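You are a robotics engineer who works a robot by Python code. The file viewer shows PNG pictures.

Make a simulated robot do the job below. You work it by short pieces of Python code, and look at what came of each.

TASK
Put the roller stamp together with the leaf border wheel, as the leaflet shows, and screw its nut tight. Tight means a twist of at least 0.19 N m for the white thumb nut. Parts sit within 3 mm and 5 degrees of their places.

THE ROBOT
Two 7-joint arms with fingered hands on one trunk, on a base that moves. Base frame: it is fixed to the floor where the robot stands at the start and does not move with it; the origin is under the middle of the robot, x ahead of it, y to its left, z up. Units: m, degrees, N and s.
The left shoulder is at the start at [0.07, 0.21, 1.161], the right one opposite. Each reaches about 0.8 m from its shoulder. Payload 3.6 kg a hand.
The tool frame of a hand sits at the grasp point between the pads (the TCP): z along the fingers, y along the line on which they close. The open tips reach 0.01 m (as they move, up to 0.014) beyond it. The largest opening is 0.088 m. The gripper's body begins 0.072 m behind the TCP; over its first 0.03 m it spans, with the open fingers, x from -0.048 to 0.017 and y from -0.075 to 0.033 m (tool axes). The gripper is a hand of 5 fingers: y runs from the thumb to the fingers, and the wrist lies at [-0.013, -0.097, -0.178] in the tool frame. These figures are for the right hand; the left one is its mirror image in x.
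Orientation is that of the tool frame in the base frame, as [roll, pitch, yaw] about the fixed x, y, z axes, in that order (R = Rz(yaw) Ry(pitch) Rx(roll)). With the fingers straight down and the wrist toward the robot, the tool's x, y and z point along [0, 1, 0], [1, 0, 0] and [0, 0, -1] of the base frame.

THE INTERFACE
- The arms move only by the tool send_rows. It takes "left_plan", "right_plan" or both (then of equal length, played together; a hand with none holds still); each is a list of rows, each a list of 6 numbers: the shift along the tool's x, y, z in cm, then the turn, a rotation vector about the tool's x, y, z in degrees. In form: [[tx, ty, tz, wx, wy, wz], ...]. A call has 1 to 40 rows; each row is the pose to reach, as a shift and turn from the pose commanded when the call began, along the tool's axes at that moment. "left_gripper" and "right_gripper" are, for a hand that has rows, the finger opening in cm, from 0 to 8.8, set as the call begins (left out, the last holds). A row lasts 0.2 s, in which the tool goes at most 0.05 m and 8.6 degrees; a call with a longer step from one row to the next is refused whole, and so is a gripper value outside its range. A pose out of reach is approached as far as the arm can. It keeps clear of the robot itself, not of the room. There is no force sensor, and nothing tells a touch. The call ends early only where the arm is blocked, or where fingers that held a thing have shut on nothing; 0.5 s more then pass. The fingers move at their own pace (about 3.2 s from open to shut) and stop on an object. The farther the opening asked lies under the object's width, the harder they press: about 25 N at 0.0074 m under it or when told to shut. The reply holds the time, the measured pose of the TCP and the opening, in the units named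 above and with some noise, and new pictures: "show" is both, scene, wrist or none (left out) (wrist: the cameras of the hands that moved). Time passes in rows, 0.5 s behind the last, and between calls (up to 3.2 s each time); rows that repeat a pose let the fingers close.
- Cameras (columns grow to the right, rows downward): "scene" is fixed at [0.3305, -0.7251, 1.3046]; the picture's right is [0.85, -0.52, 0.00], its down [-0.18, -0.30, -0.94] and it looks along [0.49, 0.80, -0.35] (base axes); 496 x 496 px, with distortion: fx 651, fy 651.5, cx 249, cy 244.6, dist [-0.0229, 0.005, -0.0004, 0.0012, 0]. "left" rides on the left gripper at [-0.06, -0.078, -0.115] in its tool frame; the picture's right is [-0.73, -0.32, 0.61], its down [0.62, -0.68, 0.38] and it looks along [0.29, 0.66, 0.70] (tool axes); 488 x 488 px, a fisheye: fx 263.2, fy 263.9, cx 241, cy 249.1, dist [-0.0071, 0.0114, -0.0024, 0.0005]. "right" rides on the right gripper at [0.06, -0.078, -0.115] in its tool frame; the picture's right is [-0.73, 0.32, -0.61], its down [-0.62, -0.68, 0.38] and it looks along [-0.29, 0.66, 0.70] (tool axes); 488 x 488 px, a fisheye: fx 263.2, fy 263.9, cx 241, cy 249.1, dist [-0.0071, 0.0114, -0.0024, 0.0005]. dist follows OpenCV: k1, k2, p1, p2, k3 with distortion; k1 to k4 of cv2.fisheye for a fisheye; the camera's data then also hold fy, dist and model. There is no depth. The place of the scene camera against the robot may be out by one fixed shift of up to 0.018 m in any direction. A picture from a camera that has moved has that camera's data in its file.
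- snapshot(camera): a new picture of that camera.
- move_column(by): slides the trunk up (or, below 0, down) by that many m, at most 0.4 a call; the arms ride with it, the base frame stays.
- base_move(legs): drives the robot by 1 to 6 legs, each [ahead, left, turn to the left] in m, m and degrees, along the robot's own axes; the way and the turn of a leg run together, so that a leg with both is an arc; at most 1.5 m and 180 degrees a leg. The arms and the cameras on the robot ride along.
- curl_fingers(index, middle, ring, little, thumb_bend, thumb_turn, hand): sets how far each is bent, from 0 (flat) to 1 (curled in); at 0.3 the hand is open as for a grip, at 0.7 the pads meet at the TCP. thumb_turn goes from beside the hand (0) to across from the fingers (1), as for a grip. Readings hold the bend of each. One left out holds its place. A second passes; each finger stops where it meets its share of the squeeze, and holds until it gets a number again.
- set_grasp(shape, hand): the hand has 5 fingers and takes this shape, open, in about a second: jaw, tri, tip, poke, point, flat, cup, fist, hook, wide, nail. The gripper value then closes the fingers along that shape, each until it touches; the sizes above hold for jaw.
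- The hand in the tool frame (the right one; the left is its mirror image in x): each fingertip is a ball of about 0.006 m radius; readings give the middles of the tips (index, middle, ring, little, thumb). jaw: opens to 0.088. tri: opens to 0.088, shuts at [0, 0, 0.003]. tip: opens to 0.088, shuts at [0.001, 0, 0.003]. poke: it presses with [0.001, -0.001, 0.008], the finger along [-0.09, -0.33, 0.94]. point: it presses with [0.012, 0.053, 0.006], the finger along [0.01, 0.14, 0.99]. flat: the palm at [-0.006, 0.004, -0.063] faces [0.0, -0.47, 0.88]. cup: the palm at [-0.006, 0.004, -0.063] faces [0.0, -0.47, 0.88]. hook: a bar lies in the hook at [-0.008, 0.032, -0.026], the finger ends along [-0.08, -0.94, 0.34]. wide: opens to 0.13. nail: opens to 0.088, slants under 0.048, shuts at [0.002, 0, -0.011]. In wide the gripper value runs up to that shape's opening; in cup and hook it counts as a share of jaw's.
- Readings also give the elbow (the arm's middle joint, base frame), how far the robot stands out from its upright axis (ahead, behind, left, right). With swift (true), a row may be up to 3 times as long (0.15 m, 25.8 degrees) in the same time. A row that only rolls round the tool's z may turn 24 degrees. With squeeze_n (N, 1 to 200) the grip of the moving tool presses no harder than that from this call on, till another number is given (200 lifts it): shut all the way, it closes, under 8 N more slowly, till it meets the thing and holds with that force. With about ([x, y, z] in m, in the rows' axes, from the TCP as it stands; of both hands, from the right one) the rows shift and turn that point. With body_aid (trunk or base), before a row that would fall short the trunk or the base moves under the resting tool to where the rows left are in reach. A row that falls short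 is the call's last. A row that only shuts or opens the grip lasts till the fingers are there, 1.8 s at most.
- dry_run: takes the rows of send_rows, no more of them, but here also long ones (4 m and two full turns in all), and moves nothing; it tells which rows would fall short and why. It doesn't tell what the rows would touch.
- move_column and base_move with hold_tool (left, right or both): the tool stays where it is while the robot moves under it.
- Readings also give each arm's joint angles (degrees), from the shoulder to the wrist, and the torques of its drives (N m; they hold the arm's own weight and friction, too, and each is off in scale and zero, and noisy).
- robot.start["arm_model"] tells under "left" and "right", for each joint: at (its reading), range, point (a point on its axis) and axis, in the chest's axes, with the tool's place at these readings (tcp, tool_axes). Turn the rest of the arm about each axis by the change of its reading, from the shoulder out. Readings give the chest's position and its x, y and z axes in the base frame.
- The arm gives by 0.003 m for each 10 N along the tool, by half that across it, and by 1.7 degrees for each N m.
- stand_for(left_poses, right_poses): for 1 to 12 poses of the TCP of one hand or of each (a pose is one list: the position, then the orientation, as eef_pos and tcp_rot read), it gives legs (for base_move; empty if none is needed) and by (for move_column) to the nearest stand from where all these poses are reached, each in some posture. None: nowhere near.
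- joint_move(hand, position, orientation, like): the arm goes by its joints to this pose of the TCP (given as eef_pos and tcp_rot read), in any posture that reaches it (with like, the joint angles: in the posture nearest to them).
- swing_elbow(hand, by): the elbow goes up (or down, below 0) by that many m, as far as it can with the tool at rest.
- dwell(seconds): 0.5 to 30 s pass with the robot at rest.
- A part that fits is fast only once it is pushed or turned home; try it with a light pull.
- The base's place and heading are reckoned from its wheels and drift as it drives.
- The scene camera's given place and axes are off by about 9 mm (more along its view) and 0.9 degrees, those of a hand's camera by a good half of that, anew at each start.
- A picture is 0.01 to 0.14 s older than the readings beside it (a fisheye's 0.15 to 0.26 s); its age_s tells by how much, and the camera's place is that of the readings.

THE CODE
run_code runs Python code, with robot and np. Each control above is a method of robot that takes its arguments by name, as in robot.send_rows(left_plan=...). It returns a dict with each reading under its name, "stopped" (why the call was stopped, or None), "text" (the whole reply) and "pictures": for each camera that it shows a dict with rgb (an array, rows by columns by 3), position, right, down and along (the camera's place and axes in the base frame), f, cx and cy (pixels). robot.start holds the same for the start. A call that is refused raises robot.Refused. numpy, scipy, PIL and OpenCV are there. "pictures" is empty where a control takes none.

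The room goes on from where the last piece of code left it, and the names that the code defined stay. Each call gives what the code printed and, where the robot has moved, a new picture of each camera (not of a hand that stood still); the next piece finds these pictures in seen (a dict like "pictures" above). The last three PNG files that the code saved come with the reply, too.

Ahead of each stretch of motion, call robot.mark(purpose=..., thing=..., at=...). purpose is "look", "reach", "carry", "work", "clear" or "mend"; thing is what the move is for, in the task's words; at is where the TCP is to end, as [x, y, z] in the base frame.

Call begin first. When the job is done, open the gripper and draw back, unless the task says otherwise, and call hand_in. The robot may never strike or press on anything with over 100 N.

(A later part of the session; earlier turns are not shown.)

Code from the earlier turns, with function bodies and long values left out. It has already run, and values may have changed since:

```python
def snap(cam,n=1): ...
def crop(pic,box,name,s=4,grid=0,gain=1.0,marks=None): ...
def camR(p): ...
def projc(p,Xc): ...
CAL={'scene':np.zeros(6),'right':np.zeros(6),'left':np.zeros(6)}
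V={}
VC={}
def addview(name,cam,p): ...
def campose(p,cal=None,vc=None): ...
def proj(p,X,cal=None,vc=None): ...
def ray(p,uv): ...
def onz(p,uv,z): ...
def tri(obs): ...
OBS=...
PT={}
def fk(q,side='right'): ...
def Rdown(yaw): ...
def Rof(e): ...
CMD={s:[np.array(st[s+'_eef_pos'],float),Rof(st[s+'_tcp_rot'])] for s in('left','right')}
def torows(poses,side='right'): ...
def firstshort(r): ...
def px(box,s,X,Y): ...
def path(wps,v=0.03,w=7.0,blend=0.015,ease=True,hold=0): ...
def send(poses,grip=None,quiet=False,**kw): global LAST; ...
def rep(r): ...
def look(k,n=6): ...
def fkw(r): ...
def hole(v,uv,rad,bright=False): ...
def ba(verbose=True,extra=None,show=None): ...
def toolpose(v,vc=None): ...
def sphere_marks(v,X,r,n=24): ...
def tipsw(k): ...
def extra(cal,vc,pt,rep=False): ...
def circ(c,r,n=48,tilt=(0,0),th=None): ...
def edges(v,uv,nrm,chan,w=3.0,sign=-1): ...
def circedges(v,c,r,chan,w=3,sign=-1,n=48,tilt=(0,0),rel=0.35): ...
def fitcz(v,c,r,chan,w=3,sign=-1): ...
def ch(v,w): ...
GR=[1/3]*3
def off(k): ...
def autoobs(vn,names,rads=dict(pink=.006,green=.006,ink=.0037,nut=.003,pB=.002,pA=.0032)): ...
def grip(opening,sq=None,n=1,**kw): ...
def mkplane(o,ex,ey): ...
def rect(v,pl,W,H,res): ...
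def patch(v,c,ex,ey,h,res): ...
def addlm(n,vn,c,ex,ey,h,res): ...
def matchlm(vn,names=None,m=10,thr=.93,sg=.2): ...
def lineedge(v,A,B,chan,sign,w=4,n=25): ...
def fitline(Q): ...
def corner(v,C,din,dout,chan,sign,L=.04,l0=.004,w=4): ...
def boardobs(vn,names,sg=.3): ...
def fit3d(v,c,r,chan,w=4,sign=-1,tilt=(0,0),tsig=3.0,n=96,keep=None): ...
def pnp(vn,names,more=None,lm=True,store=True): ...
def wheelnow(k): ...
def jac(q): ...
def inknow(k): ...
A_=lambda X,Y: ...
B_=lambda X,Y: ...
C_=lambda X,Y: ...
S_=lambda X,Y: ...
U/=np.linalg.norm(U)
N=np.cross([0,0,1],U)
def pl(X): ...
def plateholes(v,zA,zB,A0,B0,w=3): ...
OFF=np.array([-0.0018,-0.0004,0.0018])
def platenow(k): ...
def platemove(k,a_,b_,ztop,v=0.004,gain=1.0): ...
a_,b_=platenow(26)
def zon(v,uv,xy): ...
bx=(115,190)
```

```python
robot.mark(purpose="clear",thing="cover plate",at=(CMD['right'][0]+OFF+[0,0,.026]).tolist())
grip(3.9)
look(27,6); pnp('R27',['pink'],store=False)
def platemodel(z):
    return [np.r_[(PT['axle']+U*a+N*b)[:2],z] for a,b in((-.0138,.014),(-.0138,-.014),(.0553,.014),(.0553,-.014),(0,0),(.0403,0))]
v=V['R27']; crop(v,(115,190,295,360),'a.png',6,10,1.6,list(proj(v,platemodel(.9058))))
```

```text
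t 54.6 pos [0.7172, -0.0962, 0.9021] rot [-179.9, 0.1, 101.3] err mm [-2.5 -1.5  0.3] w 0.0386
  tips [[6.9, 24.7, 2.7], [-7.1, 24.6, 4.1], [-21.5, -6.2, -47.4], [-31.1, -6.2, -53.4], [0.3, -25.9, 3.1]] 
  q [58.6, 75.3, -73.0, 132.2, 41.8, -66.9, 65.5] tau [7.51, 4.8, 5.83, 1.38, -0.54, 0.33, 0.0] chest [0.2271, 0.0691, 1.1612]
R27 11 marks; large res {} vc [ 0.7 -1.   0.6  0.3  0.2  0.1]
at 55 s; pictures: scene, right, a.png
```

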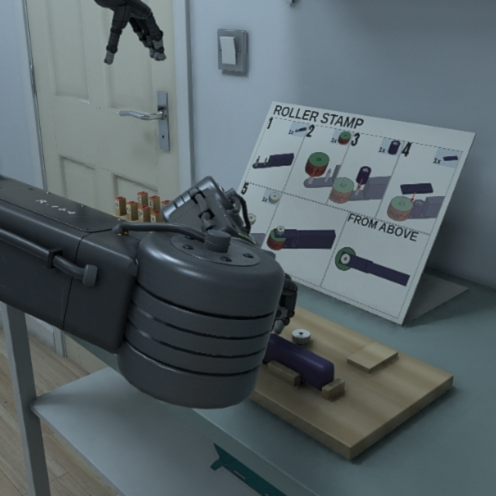

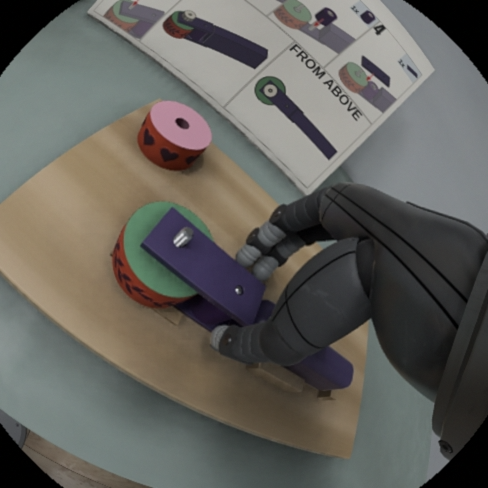

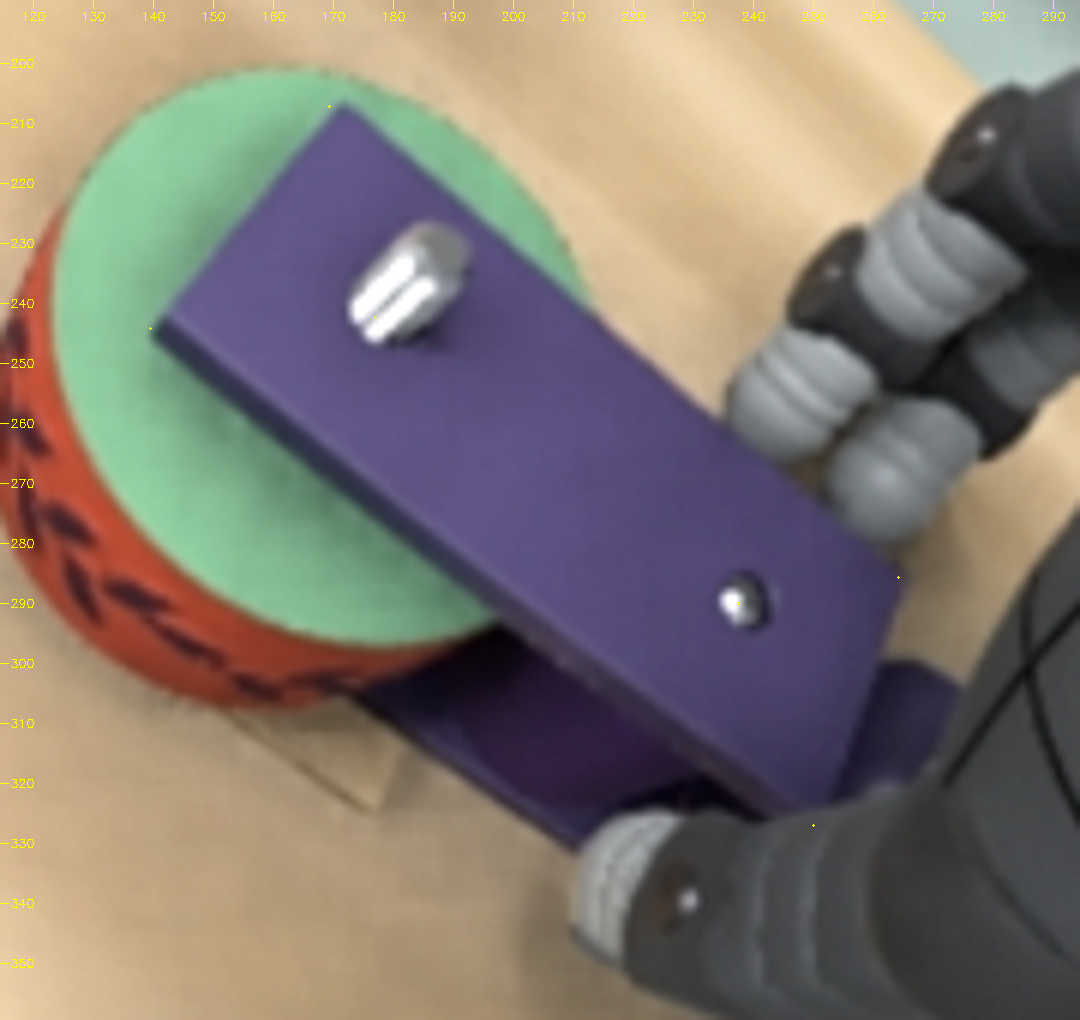

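```python
v=V['R20']; u=proj(v,PT['nut'])[0].astype(int)
crop(v,(0,u[1]-30,70,u[1]+40),'a.png',12,10,1.3,list(proj(v,circ(PT['nut'],.012)))+list(proj(v,circ(PT['nut']-[0,0,.010],.012))))
v=V['S22']; u=proj(v,PT['nut'])[0].astype(int)
crop(v,(u[0]-20,u[1]-15,u[0]+20,u[1]+20),'b.png',20,10,1.6,list(proj(v,circ(PT['nut'],.012)))+list(proj(v,circ(PT['nut']-[0,0,.010],.012))))
c=np.r_[PT['axle'][:2],0.925]-OFF
for lo in (60,50,40,30):
    ys=list(range(110,251,10))+list(range(240,lo-1,-10))
    r=robot.dry_run(right_plan=torows([(c,Rdown(a)) for a in ys])); k=firstshort(r); print(lo,k and ys[k-1],r['text'][:200])
```

```text
60 None every row is in reach
right fingertips at the last pose, as now bent (base frame): [[0.731, -0.057, 0.921], [0.724, -0.07, 0.92], [0.69, -0.066, 0.973], [0.685, -0.075, 0.978], [0.683, -0.038, 0.922]]
50 None every row is in reach
right fingertips at the last pose, as now bent (base frame): [[0.73, -0.062, 0.921], [0.721, -0.072, 0.92], [0.688, -0.063, 0.973], [0.681, -0.071, 0.978], [0.686, -0.034, 0.922]
40 None every row is in reach
right fingertips at the last pose, as now bent (base frame): [[0.727, -0.066, 0.921], [0.717, -0.075, 0.92], [0.686, -0.06, 0.973], [0.678, -0.066, 0.978], [0.689, -0.031, 0.922]
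30 None every row is in reach
right fingertips at the last pose, as now bent (base frame): [[0.724, -0.069, 0.921], [0.712, -0.076, 0.92], [0.685, -0.056, 0.973], [0.676, -0.061, 0.978], [0.693, -0.029, 0.922
at 55 s; pictures: scene, a.png, b.png
```

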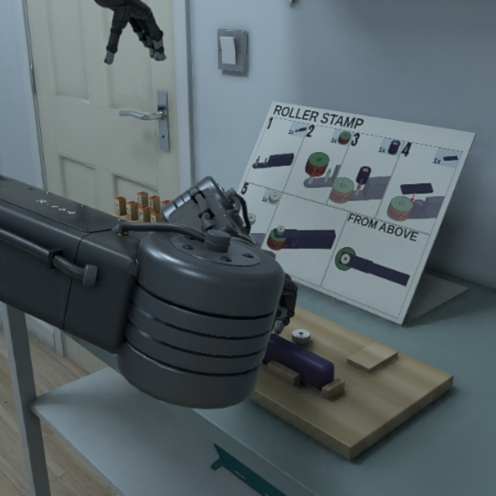

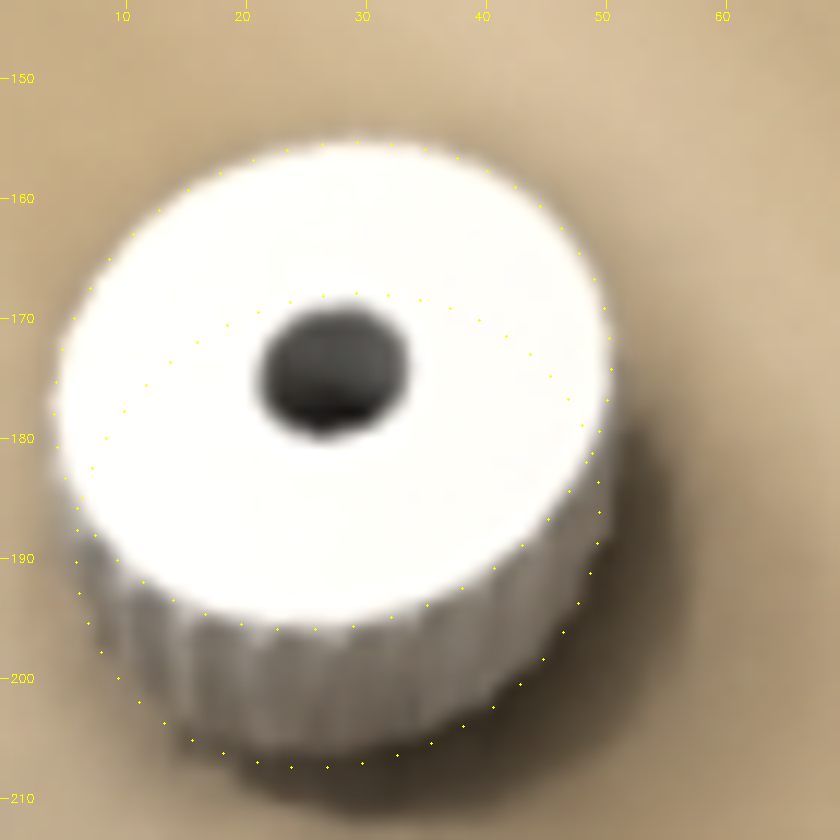

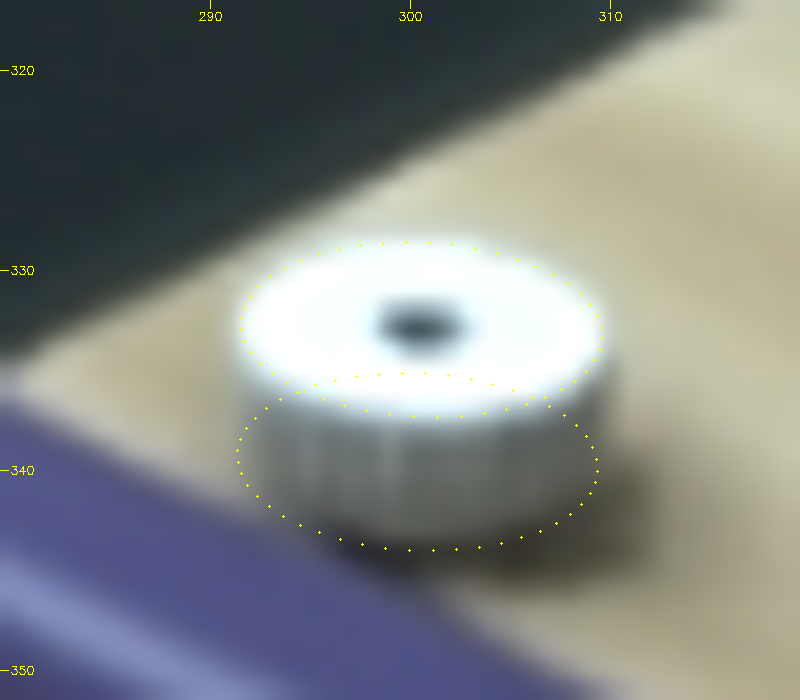

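```python
p=CMD['right'][0]; n_=PT['nut']; GN=np.array([n_[0],n_[1],0.881])
OFF=np.array([-0.002,-0.0008,0.002])
robot.mark(purpose="reach",thing="white thumb nut",at=GN.tolist())
send(path([(p+[0,0,.027],Rdown(104)),(GN-OFF+[0,0,.047],Rdown(137)),(GN-OFF+[0,0,.018],Rdown(140))],v=0.018,w=8,blend=.007))
look(28,6); pnp('R28',['pink'])
v=V['R28']; c=fitcz(v,PT['nut'],.003,ch(v,GR),4,1); print(off(28),c,PT['nut'],toolpose(v)[0]-GN)
u=proj(v,(PT['axle']+PT['pin'])/2)[0].astype(int); bx28=(max(u[0]-100,0),u[1]-90,u[0]+100,min(u[1]+90,488)); print(bx28)
crop(v,bx28,'a.png',6,10,1.6,list(proj(v,platemodel(.9065))))
```

```text
t 57.1 pos [0.7809, -0.0963, 0.8966] rot [-179.7, -0.3, 139.8] err mm [-3.6 -1.6 -0.4] w 0.0386
  tips [[6.9, 24.7, 2.7], [-7.1, 24.6, 4.1], [-22.2, -5.8, -45.4], [-30.6, -7.0, -52.4], [0.3, -25.9, 3.1]] 
  q [64.6, 71.0, -74.6, 107.0, 81.8, -47.1, -3.2] tau [9.07, 4.62, 6.71, 0.89, -0.01, 0.78, -0.02] chest [0.227, 0.0686, 1.1609]
R28 15 marks; large res {} vc [ 0.8  0.2  1.4 -0.6  0.8  0.2]
(array([-0.0021, -0.0008,  0.0019]), array([ 0.1624,  0.2618, -0.2621])) (array([ 0.7826, -0.0954,  0.8825]), np.float64(0.0031367331232146174), np.float64(0.007145085006452683)) [ 0.7825 -0.0955  0.8825] [-0.0001 -0.      0.0179]
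(np.int64(11), np.int64(145), np.int64(211), np.int64(325))
at 57 s; pictures: scene, right, a.png
```

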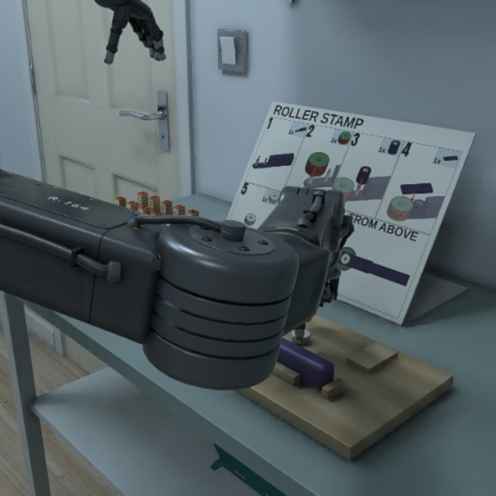

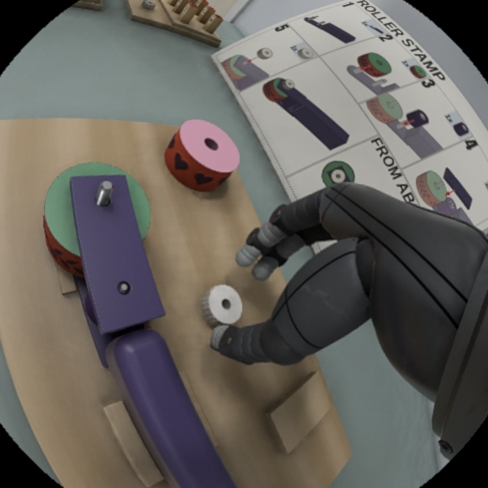

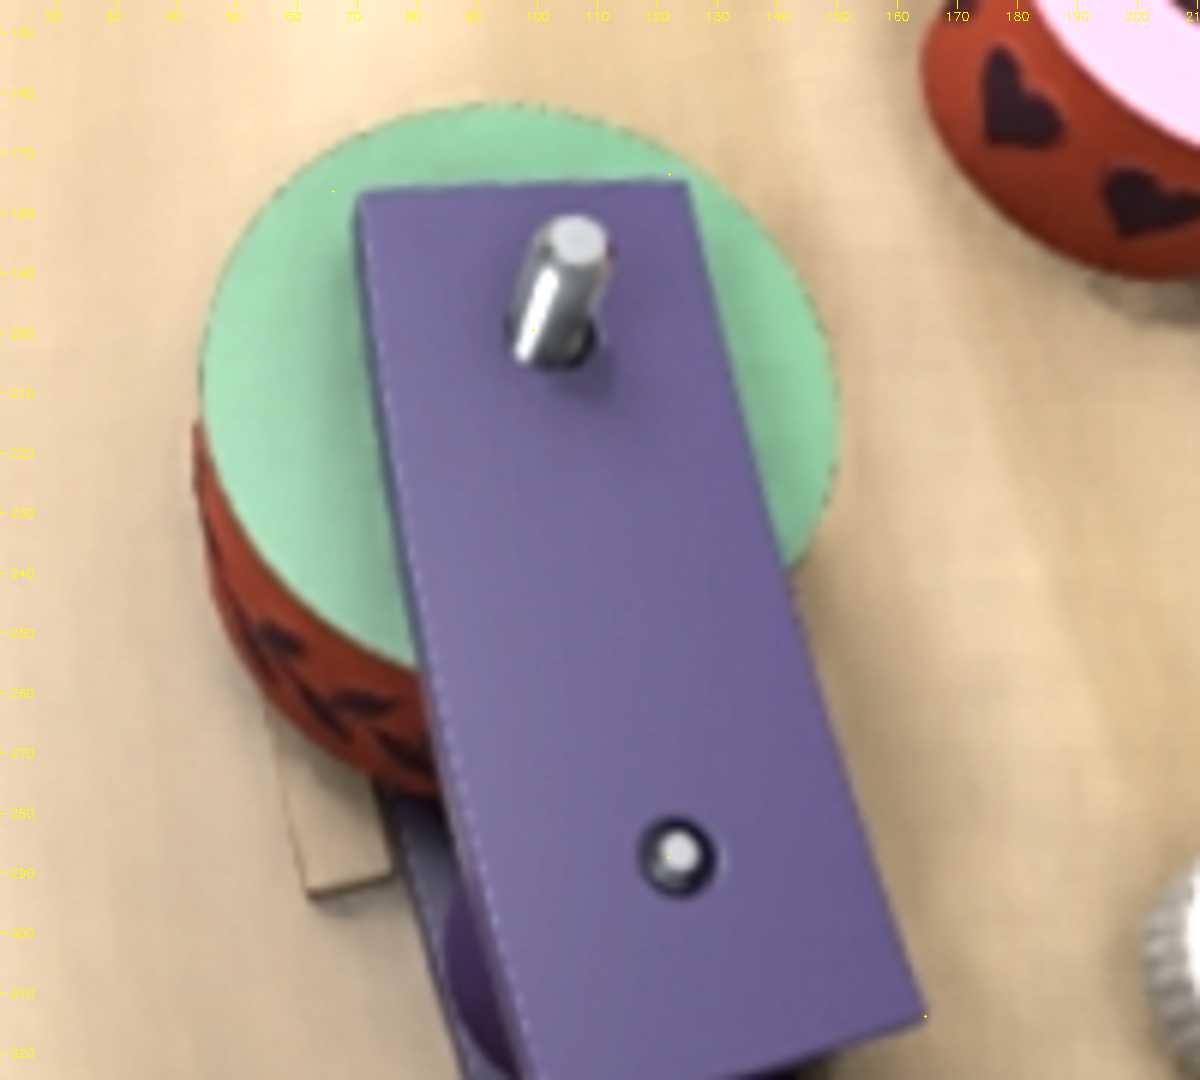

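```python
send(path([(CMD['right'][0]-[0,0,.0179],Rdown(140))],v=0.008))
look(29,6); pnp('R29',['pink','nut'])
v=V['R29']; c=fitcz(v,PT['nut'],.003,ch(v,GR),4,1); print(off(29),c,toolpose(v)[0]-GN)
A_=lambda X,Y:('R27',px((115,190),6,X,Y)); B_=lambda X,Y:('R28',px(bx28,6,X,Y))
F=dict(FL=[A_(342,98),B_(688,180)],NL=[A_(165,313),B_(362,191)],FR=[A_(905,583),B_(928,1018)],B=[A_(747,601),B_(678,857)],stud=[A_(443,249),B_(578,239)])
for n,o in F.items():
    X=tri(o); print(n,X,np.round([(X-PT['axle'])@U*1e3,(X-PT['axle'])@N*1e3],1),[np.linalg.norm(proj(V[w],X)[0]-uv).round(1) for w,uv in o])
for k in (25,26,27,28,29): print(k,fitcz(V['R%d'%k],[.7075,-.05,.8997],.0263,ch(V['R%d'%k],[-1,1,0]),4))
u=proj(v,(PT['axle']+PT['pin'])/2)[0].astype(int); bx29=(max(u[0]-90,0),u[1]-85,u[0]+100,min(u[1]+115,488))
crop(v,bx29,'a.png',6,10,1.6)
```

```text
t 58.4 pos [0.7804, -0.0958, 0.8805] rot [-179.8, -0.2, 139.9] err mm [-4.1 -1.1  1.4] w 0.0386
  tips [[6.9, 24.7, 2.7], [-7.1, 24.6, 4.1], [-22.2, -5.8, -45.4], [-30.6, -7.0, -52.4], [0.3, -25.9, 3.1]] 
  q [62.7, 70.5, -75.3, 106.1, 80.5, -44.9, -3.4] tau [9.05, 3.95, 6.46, 1.22, 0.02, 0.77, 0.03] chest [0.227, 0.0687, 1.1609]
R29 15 marks; large res {} vc [-1.1  1.1  0.4 -0.6  1.2  0. ]
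(array([-0.0025, -0.0017,  0.002 ]), array([ 0.1399,  0.2632, -0.2669])) (array([ 0.7826, -0.0955,  0.8825]), np.float64(0.0031405819695724496), np.float64(0.0583740867118258)) [-0.0005 -0.0009  0.0001]
FL [ 0.7197 -0.0341  0.906 ] [-13.4  15.7] [np.float64(0.2), np.float64(0.3)]
NL [ 0.6927 -0.0397  0.9059] [-13.8 -11.9] [np.float64(0.7), np.float64(0.7)]
FR [ 0.7327 -0.102   0.9066] [55.7 13.8] [np.float64(0.7), np.float64(0.9)]
B [ 0.7164 -0.0901  0.9066] [40.6  0.4] [np.float64(0.4), np.float64(0.5)]
stud [ 0.7081 -0.0502  0.9174] [-0.2  0.9] [np.float64(0.6), np.float64(0.6)]
25 (array([ 0.7074, -0.0505,  0.8997]), np.float64(0.026498118808503047), np.float64(0.06392050540079096))
26 (array([ 0.7074, -0.0504,  0.8997]), np.float64(0.0264807018886149), np.float64(0.053693360884201485))
27 (array([ 0.7083, -0.0505,  0.8997]), np.float64(0.026454365058838757), np.float64(0.05310119995803955))
28 (array([ 0.7083, -0.0497,  0.8997]), np.float64(0.026342970886192658), np.float64(0.06724804422578862))
29 (array([ 0.7082, -0.0498,  0.8997]), np.float64(0.026403950899748858), np.float64(0.06569681579552712))
at 58 s; pictures: scene, right, a.png
```

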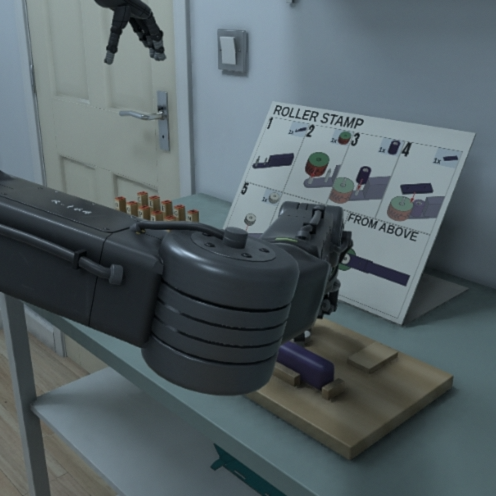

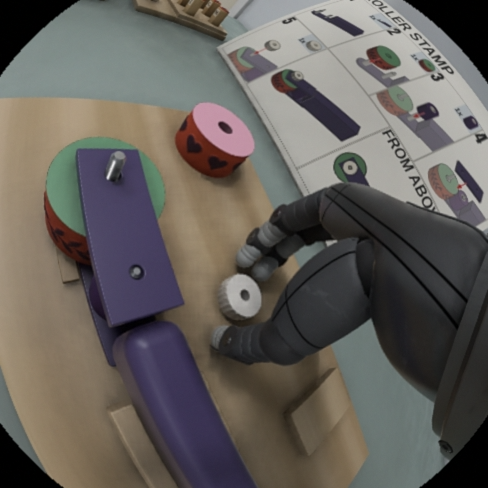

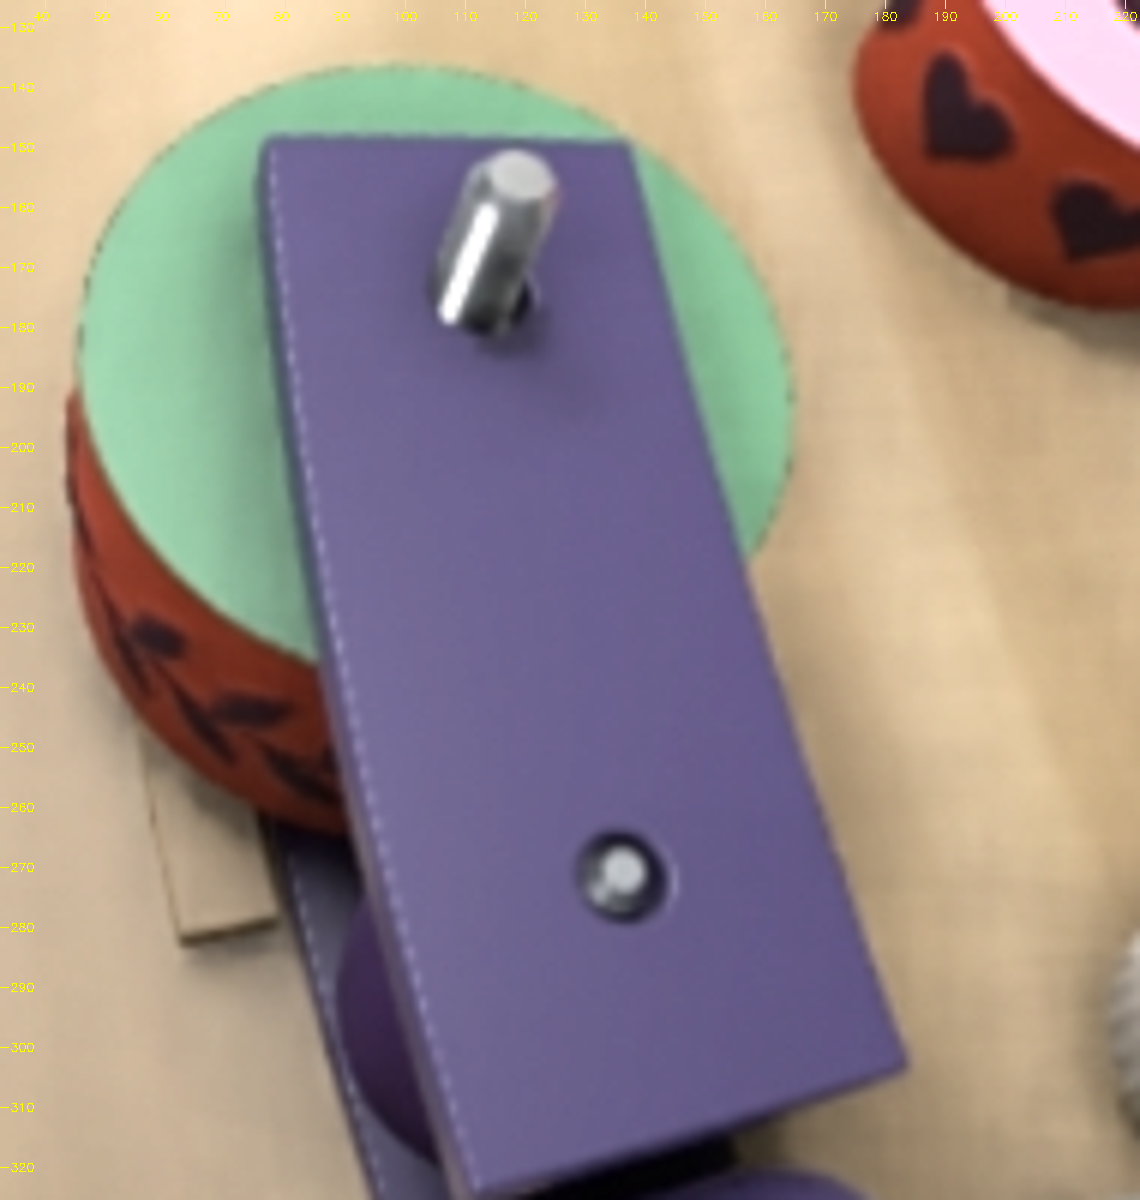

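```python
ZP=0.9063; ZS=0.9176
for vn,bx,pts in(('R28',bx28,dict(FL=(688,180),NL=(362,191),FR=(928,1018),B=(678,857),stud=(578,239))),('R29',bx29,dict(FL=(630,141),NL=(268,133),FR=(911,1066),B=(625,876),stud=(522,174)))):
    PL={n:onz(V[vn],px(bx,6,*q),ZS if n=='stud' else ZP) for n,q in pts.items()}; print(PL)
STUD=PL['stud'].copy()
grip(0,10)
look(30,6); pnp('R30',['pink'],store=False)
v=V['R30']; t,R=toolpose(v); c=fitcz(v,PT['nut'],.003,ch(v,GR),4,1)[0]; Nt=R.T@(c-t); print(off(30),c,Nt*1e3)
def nutpic(v,c,nm):
    crop(v,(195,250,295,350),nm,10,10,1.25,[(*q,(255,0,0)) for q in proj(v,np.r_[circ(c,.012),circ(c-[0,0,.009],.0122),circ(c,.0031,12)])]+sum([sphere_marks(v,X,.0052) for X in tipsw(v['name'][1:])],[]))
nutpic(V['R29'],PT['nut'],'a.png'); nutpic(v,c,'b.png')
```

```text
{'FL': array([ 0.7197, -0.0342,  0.9063]), 'NL': array([ 0.6929, -0.0397,  0.9063]), 'FR': array([ 0.7331, -0.1017,  0.9063]), 'B': array([ 0.7166, -0.0898,  0.9063]), 'stud': array([ 0.7082, -0.0501,  0.9176])}
{'FL': array([ 0.7195, -0.0341,  0.9063]), 'NL': array([ 0.6926, -0.0395,  0.9063]), 'FR': array([ 0.7331, -0.1019,  0.9063]), 'B': array([ 0.7168, -0.09  ,  0.9063]), 'stud': array([ 0.7083, -0.0501,  0.9176])}
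t 60.2 pos [0.7804, -0.0958, 0.8805] rot [-179.8, -0.2, 139.9] err mm [-4.1 -1.1  1.4] w 0.0178
  tips [[7.2, 13.9, 2.9], [-8.2, 12.8, 3.0], [-20.5, -5.4, -50.6], [-30.6, -6.8, -55.6], [0.6, -17.6, 2.6]] 
  q [62.7, 70.4, -75.3, 106.1, 80.5, -44.9, -3.4] tau [9.62, 4.13, 6.67, 1.34, 0.11, 0.68, 0.02] chest [0.227, 0.0686, 1.1609]
R30 14 marks; large res {} vc [-1.4  1.   0.9 -0.6  1.3 -0.1]
(array([-0.0023, -0.0014,  0.0014]), array([ 0.1238,  0.2355, -0.2637])) [ 0.7821 -0.0957  0.8825] [ 0.3906  0.2669 -2.0323]
at 60 s; pictures: scene, right, a.png, b.png
```

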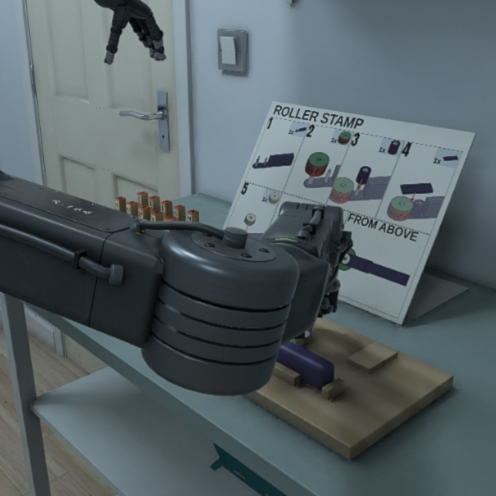

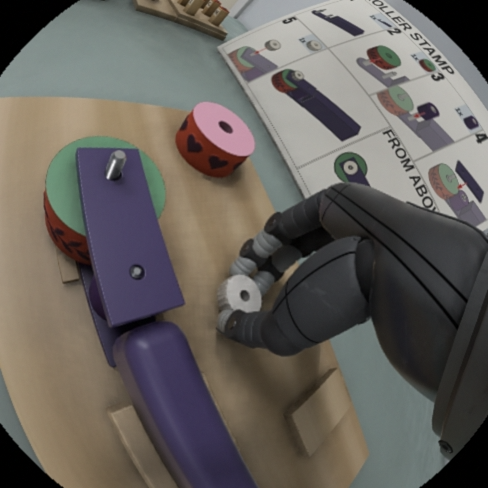

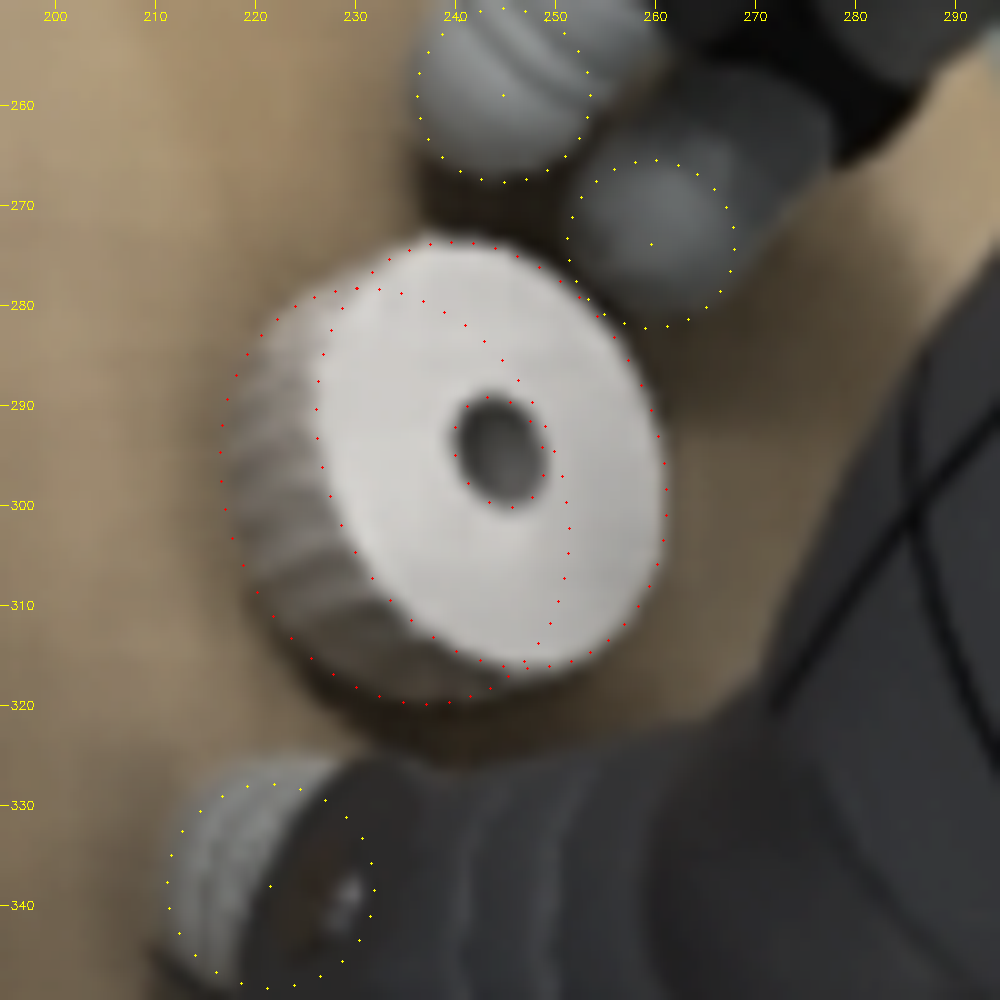

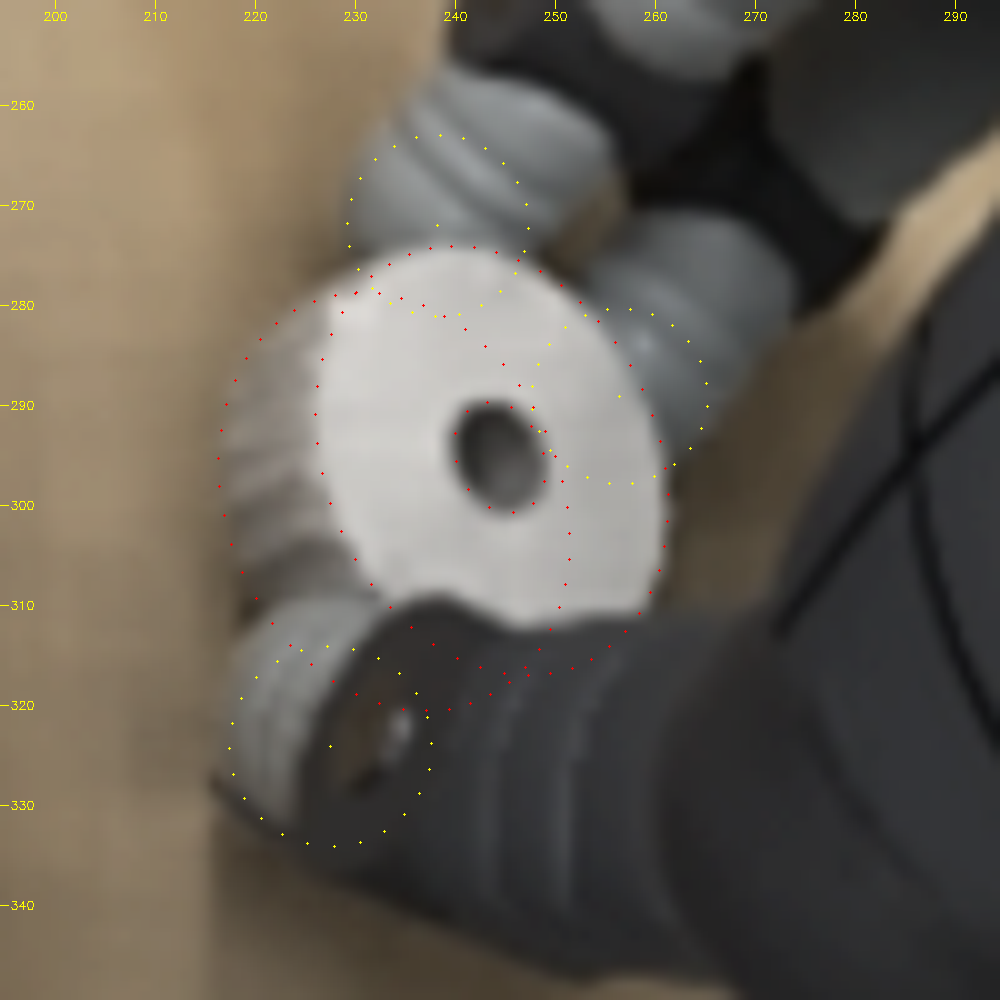

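```python
p=CMD['right'][0]; Y0=230
tgt=np.r_[STUD[:2],0.9335]
robot.mark(purpose="carry",thing="white thumb nut",at=[tgt[0],tgt[1],0.927])
ps=path([(p+[0,0,.03],Rdown(146)),(p+[-.012,.007,.058],Rdown(165)),(tgt-OFF+[0,0,.008],Rdown(Y0-6)),(tgt-OFF,Rdown(Y0))],v=0.016,w=8,blend=.006)
r=robot.dry_run(right_plan=torows(ps)); print(r['text'][:200])
if firstshort(r) is None:
    send(ps); look(31,6)
    v=V['R31']; t,R=toolpose(v); c=fitcz(v,t+R@Nt,.003,ch(v,GR),4,1)[0]; print(off(31),c,R.T@(c-t)*1e3)
    nutpic(v,c,'a.png')
    crop(v,(100,200,340,440),'b.png',4,10,1.5,list(proj(v,list(PL.values())))+list(proj(v,circ([.7082,-.0498,.8997],.0264))))
```

```text
every row is in reach
right fingertips at the last pose, as now bent (base frame): [[0.692, -0.047, 0.93], [0.702, -0.036, 0.93], [0.725, -0.038, 0.984], [0.732, -0.032, 0.989], [0.72, -0.062, 0.931]]
t 64.1 pos [0.7077, -0.0498, 0.9331] rot [179.9, -0.3, -130.2] err mm [-2.6 -0.5  1.6] w 0.0171
  tips [[8.0, 12.5, 3.0], [-7.3, 13.5, 3.8], [-21.1, -3.2, -55.0], [-30.7, -5.1, -59.1], [-1.7, -16.4, 2.1]] 
  q [93.2, 54.1, -103.3, 93.1, 128.9, -81.0, -95.7] tau [12.7, -0.59, 6.09, -0.23, 0.74, -0.14, -0.01] chest [0.2274, 0.0689, 1.1611]
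(array([-0.0018, -0.0006,  0.0024]), array([-0.0804,  0.4509, -0.2376])) [ 0.7086 -0.0499  0.936 ] [-0.0544 -0.0638 -2.0368]
at 64 s; pictures: scene, right, a.png, b.png
```

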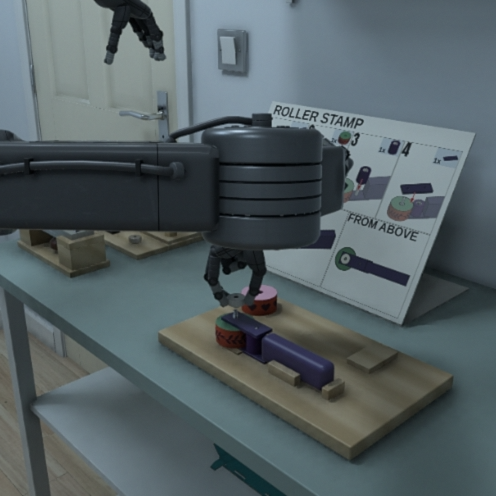

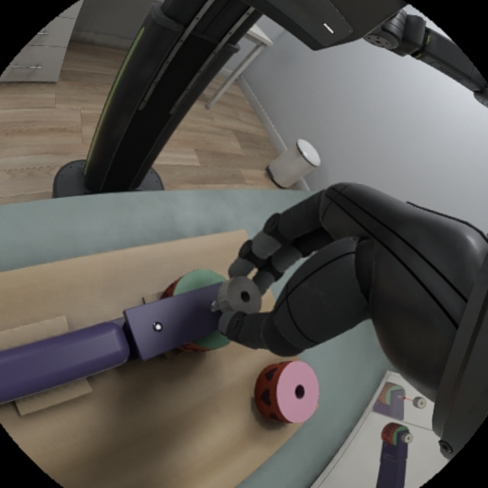

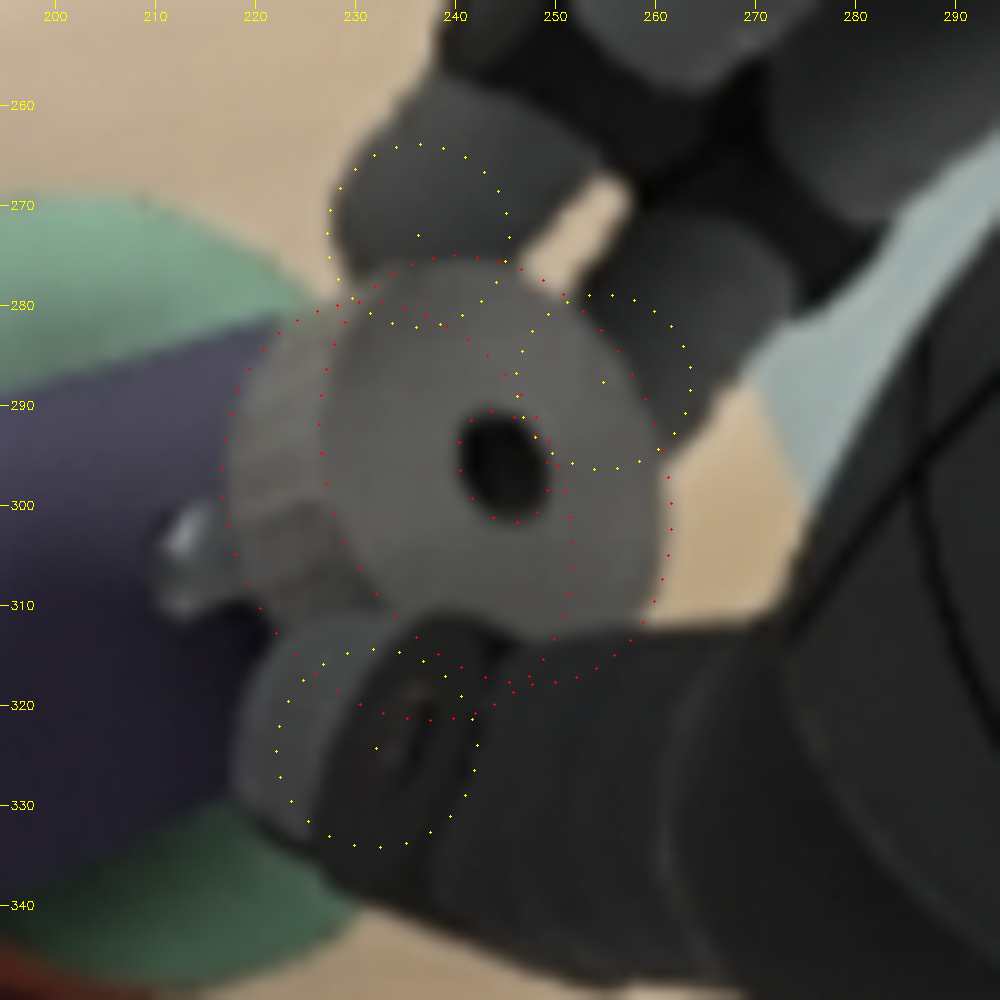

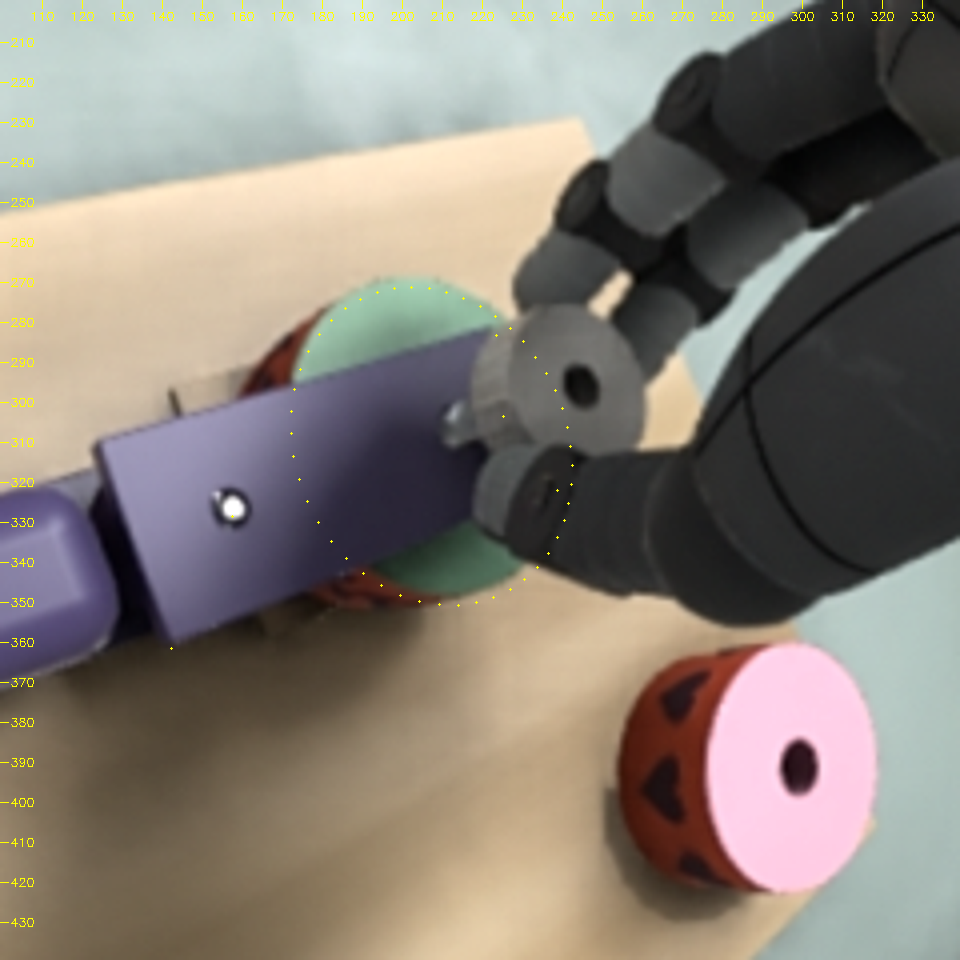

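```python
PT['hB']=np.array([0.7167,-0.0899,ZP]); PT['cFR']=np.array([0.7331,-0.1018,ZP])
pnp('R31',['pink'],more=dict(hB=px((100,200),4,231.5,506.5)+(.3,),cFR=px((100,200),4,174,643)+(.5,)),store=False)
v=V['R31']; t,R=toolpose(v); c=fitcz(v,t+R@Nt,.003,ch(v,GR),4,1)[0]; print(off(31),c,(c-STUD)*1e3)
print('wheel',fitcz(v,[.7082,-.05,.8997],.0263,ch(v,[-1,1,0]),4))
s=V['S31']; uv=hole(s,proj(s,c)[0],3.5); print(uv,proj(s,c),tri([('S31',uv),('R31',tuple(proj(v,c)[0]))]))
crop(s,(210,283,270,333),'a.png',16,5,2.2,list(proj(s,np.r_[circ(c,.012),[STUD,c,PT['hB']],circ([*STUD[:2],ZP],.003,8),circ([*STUD[:2],.915],.003,8)])))
crop(v,(190,260,280,340),'b.png',10,5,2.2,list(proj(v,np.r_[circ(c,.012),[STUD,c],circ([*STUD[:2],ZP],.003,16)])))
```

```text
R31 6 marks; large res {'hB': [0.1, 0.4], 'cFR': [-0.6, -0.7]} vc [-0.5  0.2 -0.3 -3.9  3.4  1.1]
(array([-0.0004, -0.0006,  0.0025]), array([ 0.1165,  0.2371, -0.6765])) [ 0.7099 -0.05    0.9361] [ 1.5963  0.1297 18.4501]
wheel (array([ 0.7079, -0.0501,  0.8997]), np.float64(0.026345654119350817), np.float64(0.11112779126948823))
(235.55, 296.34) [[235.9076 295.9168]] [ 0.7097 -0.0493  0.9352]
at 64 s; pictures: a.png, b.png
```

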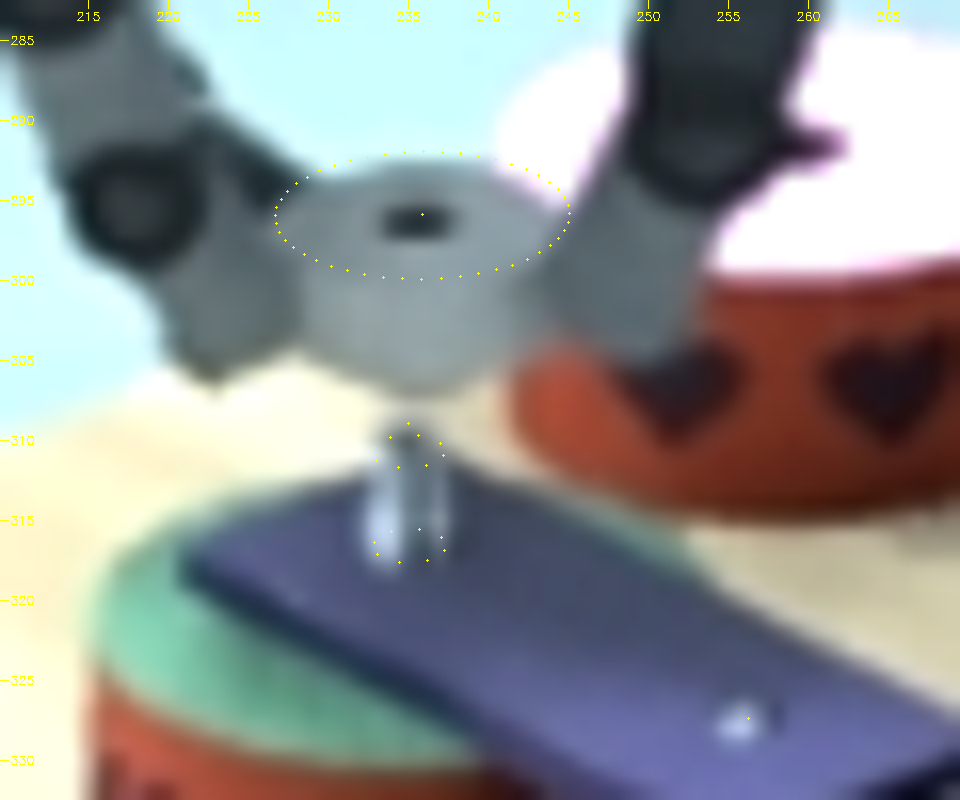

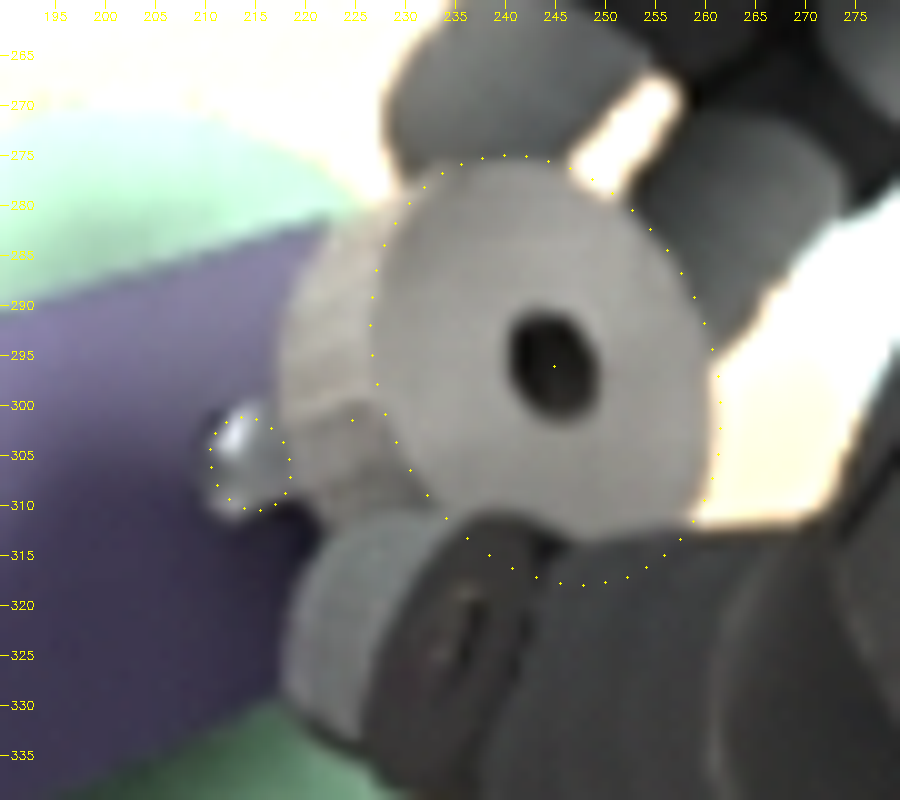

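```python
pnp('R31',['pink'],more=dict(hB=px((100,200),4,231.5,506.5)+(.3,),cFR=px((100,200),4,174,643)+(.6,)))
pnp('R27',['pink'])
OBS['R28'].update(hB=px(bx28,6,678,857)+(.3,),cFR=px(bx28,6,928,1018)+(.6,),stud=px(bx28,6,578,239)+(.3,)); OBS['R28'].update(autoobs('R28',['nut']))
OBS['R29'].update(hB=px(bx29,6,625,876)+(.3,),cFR=px(bx29,6,911,1066)+(.6,),stud=px(bx29,6,522,174)+(.3,))
OBS['S31']=dict(stud=px((210,283),16,408,426)+(.4,),hB=px((210,283),16,746,721)+(.5,))
old={k:q.copy() for k,q in PT.items()}
ba(False,extra)
for c_ in CAL: print(c_,np.round(CAL[c_][:3]*1e3,1),np.round(np.degrees(CAL[c_][3:]),2))
for n in('pink','nut','axle','hB','cFR','stud'): print(n,PT[n],old.get(n))
for vn in OBS:
    if vn[0]=='R': print(vn,np.round(V[vn]['R0']@VC[vn][:3]*1e3,1),np.round(np.degrees(VC[vn][3:]),2),{n:(proj(V[vn],PT[n])[0]-q[:2]).round(1).tolist() for n,q in OBS[vn].items() if n in PT and n!='bFL' and np.abs(proj(V[vn],PT[n])[0]-q[:2]).max()>.45})
pnp('R30',['pink'],more={n:OBS['R29'][n] for n in()},store=False)
STUD=PT['stud'].copy(); ZP=PT['hB'][2]
v=V['R30']; t,R=toolpose(v); c=fitcz(v,PT['nut'],.003,ch(v,GR),4,1)[0]; Nt=R.T@(c-t); print(Nt*1e3)
v=V['R31']; t,R=toolpose(v); c=fitcz(v,t+R@Nt,.003,ch(v,GR),4,1)[0]; print(off(31),c,(c-STUD)*1e3)
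c2=tri([('S31',uv),('R31',tuple(proj(v,c)[0]))]); print((c2-STUD)*1e3,R.T@(c2-t)*1e3)
for k in(8,11,15,17,23,26,27,28,29,31): print(k,off(k))
```

```text
R31 6 marks; large res {'cFR': [-0.6, -0.7]} vc [-0.5  0.2 -0.3 -3.8  3.4  1. ]
R27 11 marks; large res {} vc [ 0.7 -1.   0.6  0.3  0.2  0.1]
R28 nut [225.7 303.9] [ 0.  -0.3]
scene [-2.  -1.   4.9] [-0.79 -0.61 -0.15]
right [-2.1  3.2  6.6] [ 0.29  0.02 -0.31]
left [-1.   1.8 -1.5] [0.15 0.06 0.14]
pink [0.7861 0.0181 0.8964] [0.7866 0.018  0.8963]
nut [ 0.782  -0.0954  0.8826] [ 0.7825 -0.0955  0.8825]
axle [ 0.7066 -0.0505  0.9179] [ 0.7072 -0.0506  0.9177]
hB [ 0.716  -0.09    0.9067] [ 0.7167 -0.0899  0.9063]
cFR [ 0.733  -0.1016  0.9056] [ 0.7331 -0.1018  0.9063]
stud [ 0.7076 -0.0501  0.9178] None
R0 [-1.9 -2.3  0.3] [ 0.13  0.06 -0.06] {'axle': [0.5, -0.2], 'pin': [0.5, -0.5]}
R1 [-0.1 -1.6  0.2] [ 0.06  0.02 -0.03] {}
R2 [ 0.3  1.  -0.1] [ 0.03 -0.05 -0.04] {'pin': [-0.7, 0.3]}
R4 [ 0.3  0.4 -0.3] [0.02 0.01 0.01] {}
R5 [-0.8 -0.6  0.8] [-0.   -0.04  0.03] {}
R6 [-1.2  0.1  0. ] [-0.01 -0.02 -0.06] {}
R8 [-0.1 -0.1 -0.6] [ 0.01 -0.05 -0.  ] {'bNL': [1.0, -0.1]}
R11 [0.5 0.2 0.6] [-0.   -0.02 -0.07] {}
R12 [-0.3  0.6  0.8] [ 0.09 -0.02 -0.02] {}
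R13 [-0.1  0.3 -0.8] [-0.03 -0.04  0.06] {}
R19 [ 0.1 -0.1 -0.8] [-0.05  0.   -0.02] {}
R20 [0.1 0.5 1.2] [ 0.03  0.   -0.01] {}
R28 [ 1.4  0.1 -0.4] [-0.02 -0.01  0.01] {}
R29 [-0.7 -0.5 -1.4] [-0.03  0.06 -0.  ] {}
R31 [-0.1 -0.3  0.2] [-0.21  0.21  0.16] {}
R27 [1.  0.1 0.4] [ 0.05 -0.01  0.  ] {}
R30 14 marks; large res {} vc [-1.5  1.   0.8 -0.2  0.5 -0.2]
[ 0.4546 -0.0474 -2.2255]
(array([-0.0012, -0.0005,  0.0028]), array([ 0.0206,  0.4022, -0.5569])) [ 0.7093 -0.0501  0.9366] [ 1.7233 -0.0601 18.7962]
[ 1.5108  0.9239 17.6413] [-0.5699  0.4267 -1.0722]
8 (array([-0.0026, -0.0013,  0.0014]), array([-0.013 ,  0.0356,  0.0522]))
11 (array([-0.0025, -0.0009,  0.0037]), array([0.087 , 0.0687, 0.0681]))
15 (array([-0.0013, -0.0001,  0.0028]), array([ 0.0569,  0.0113, -0.0182]))
17 (array([-0.0018, -0.0003,  0.0013]), array([ 0.0538, -0.0147,  0.036 ]))
23 (array([-0.0007, -0.0012,  0.0022]), array([0.1311, 0.2187, 0.0258]))
26 (array([-0.0026, -0.0009,  0.0021]), array([ 0.1603,  0.3477, -0.0206]))
27 (array([-0.0025, -0.0007,  0.0013]), array([-0.0866,  0.0273,  0.0005]))
28 (array([-0.0023, -0.0007,  0.0019]), array([ 0.1822,  0.3304, -0.1952]))
29 (array([-0.0027, -0.0014,  0.0019]), array([ 0.1629,  0.31  , -0.2206]))
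31 (array([-0.0012, -0.0005,  0.0028]), array([ 0.0206,  0.4022, -0.5569]))
at 64 s; pictures: none, as the robot has not moved
```

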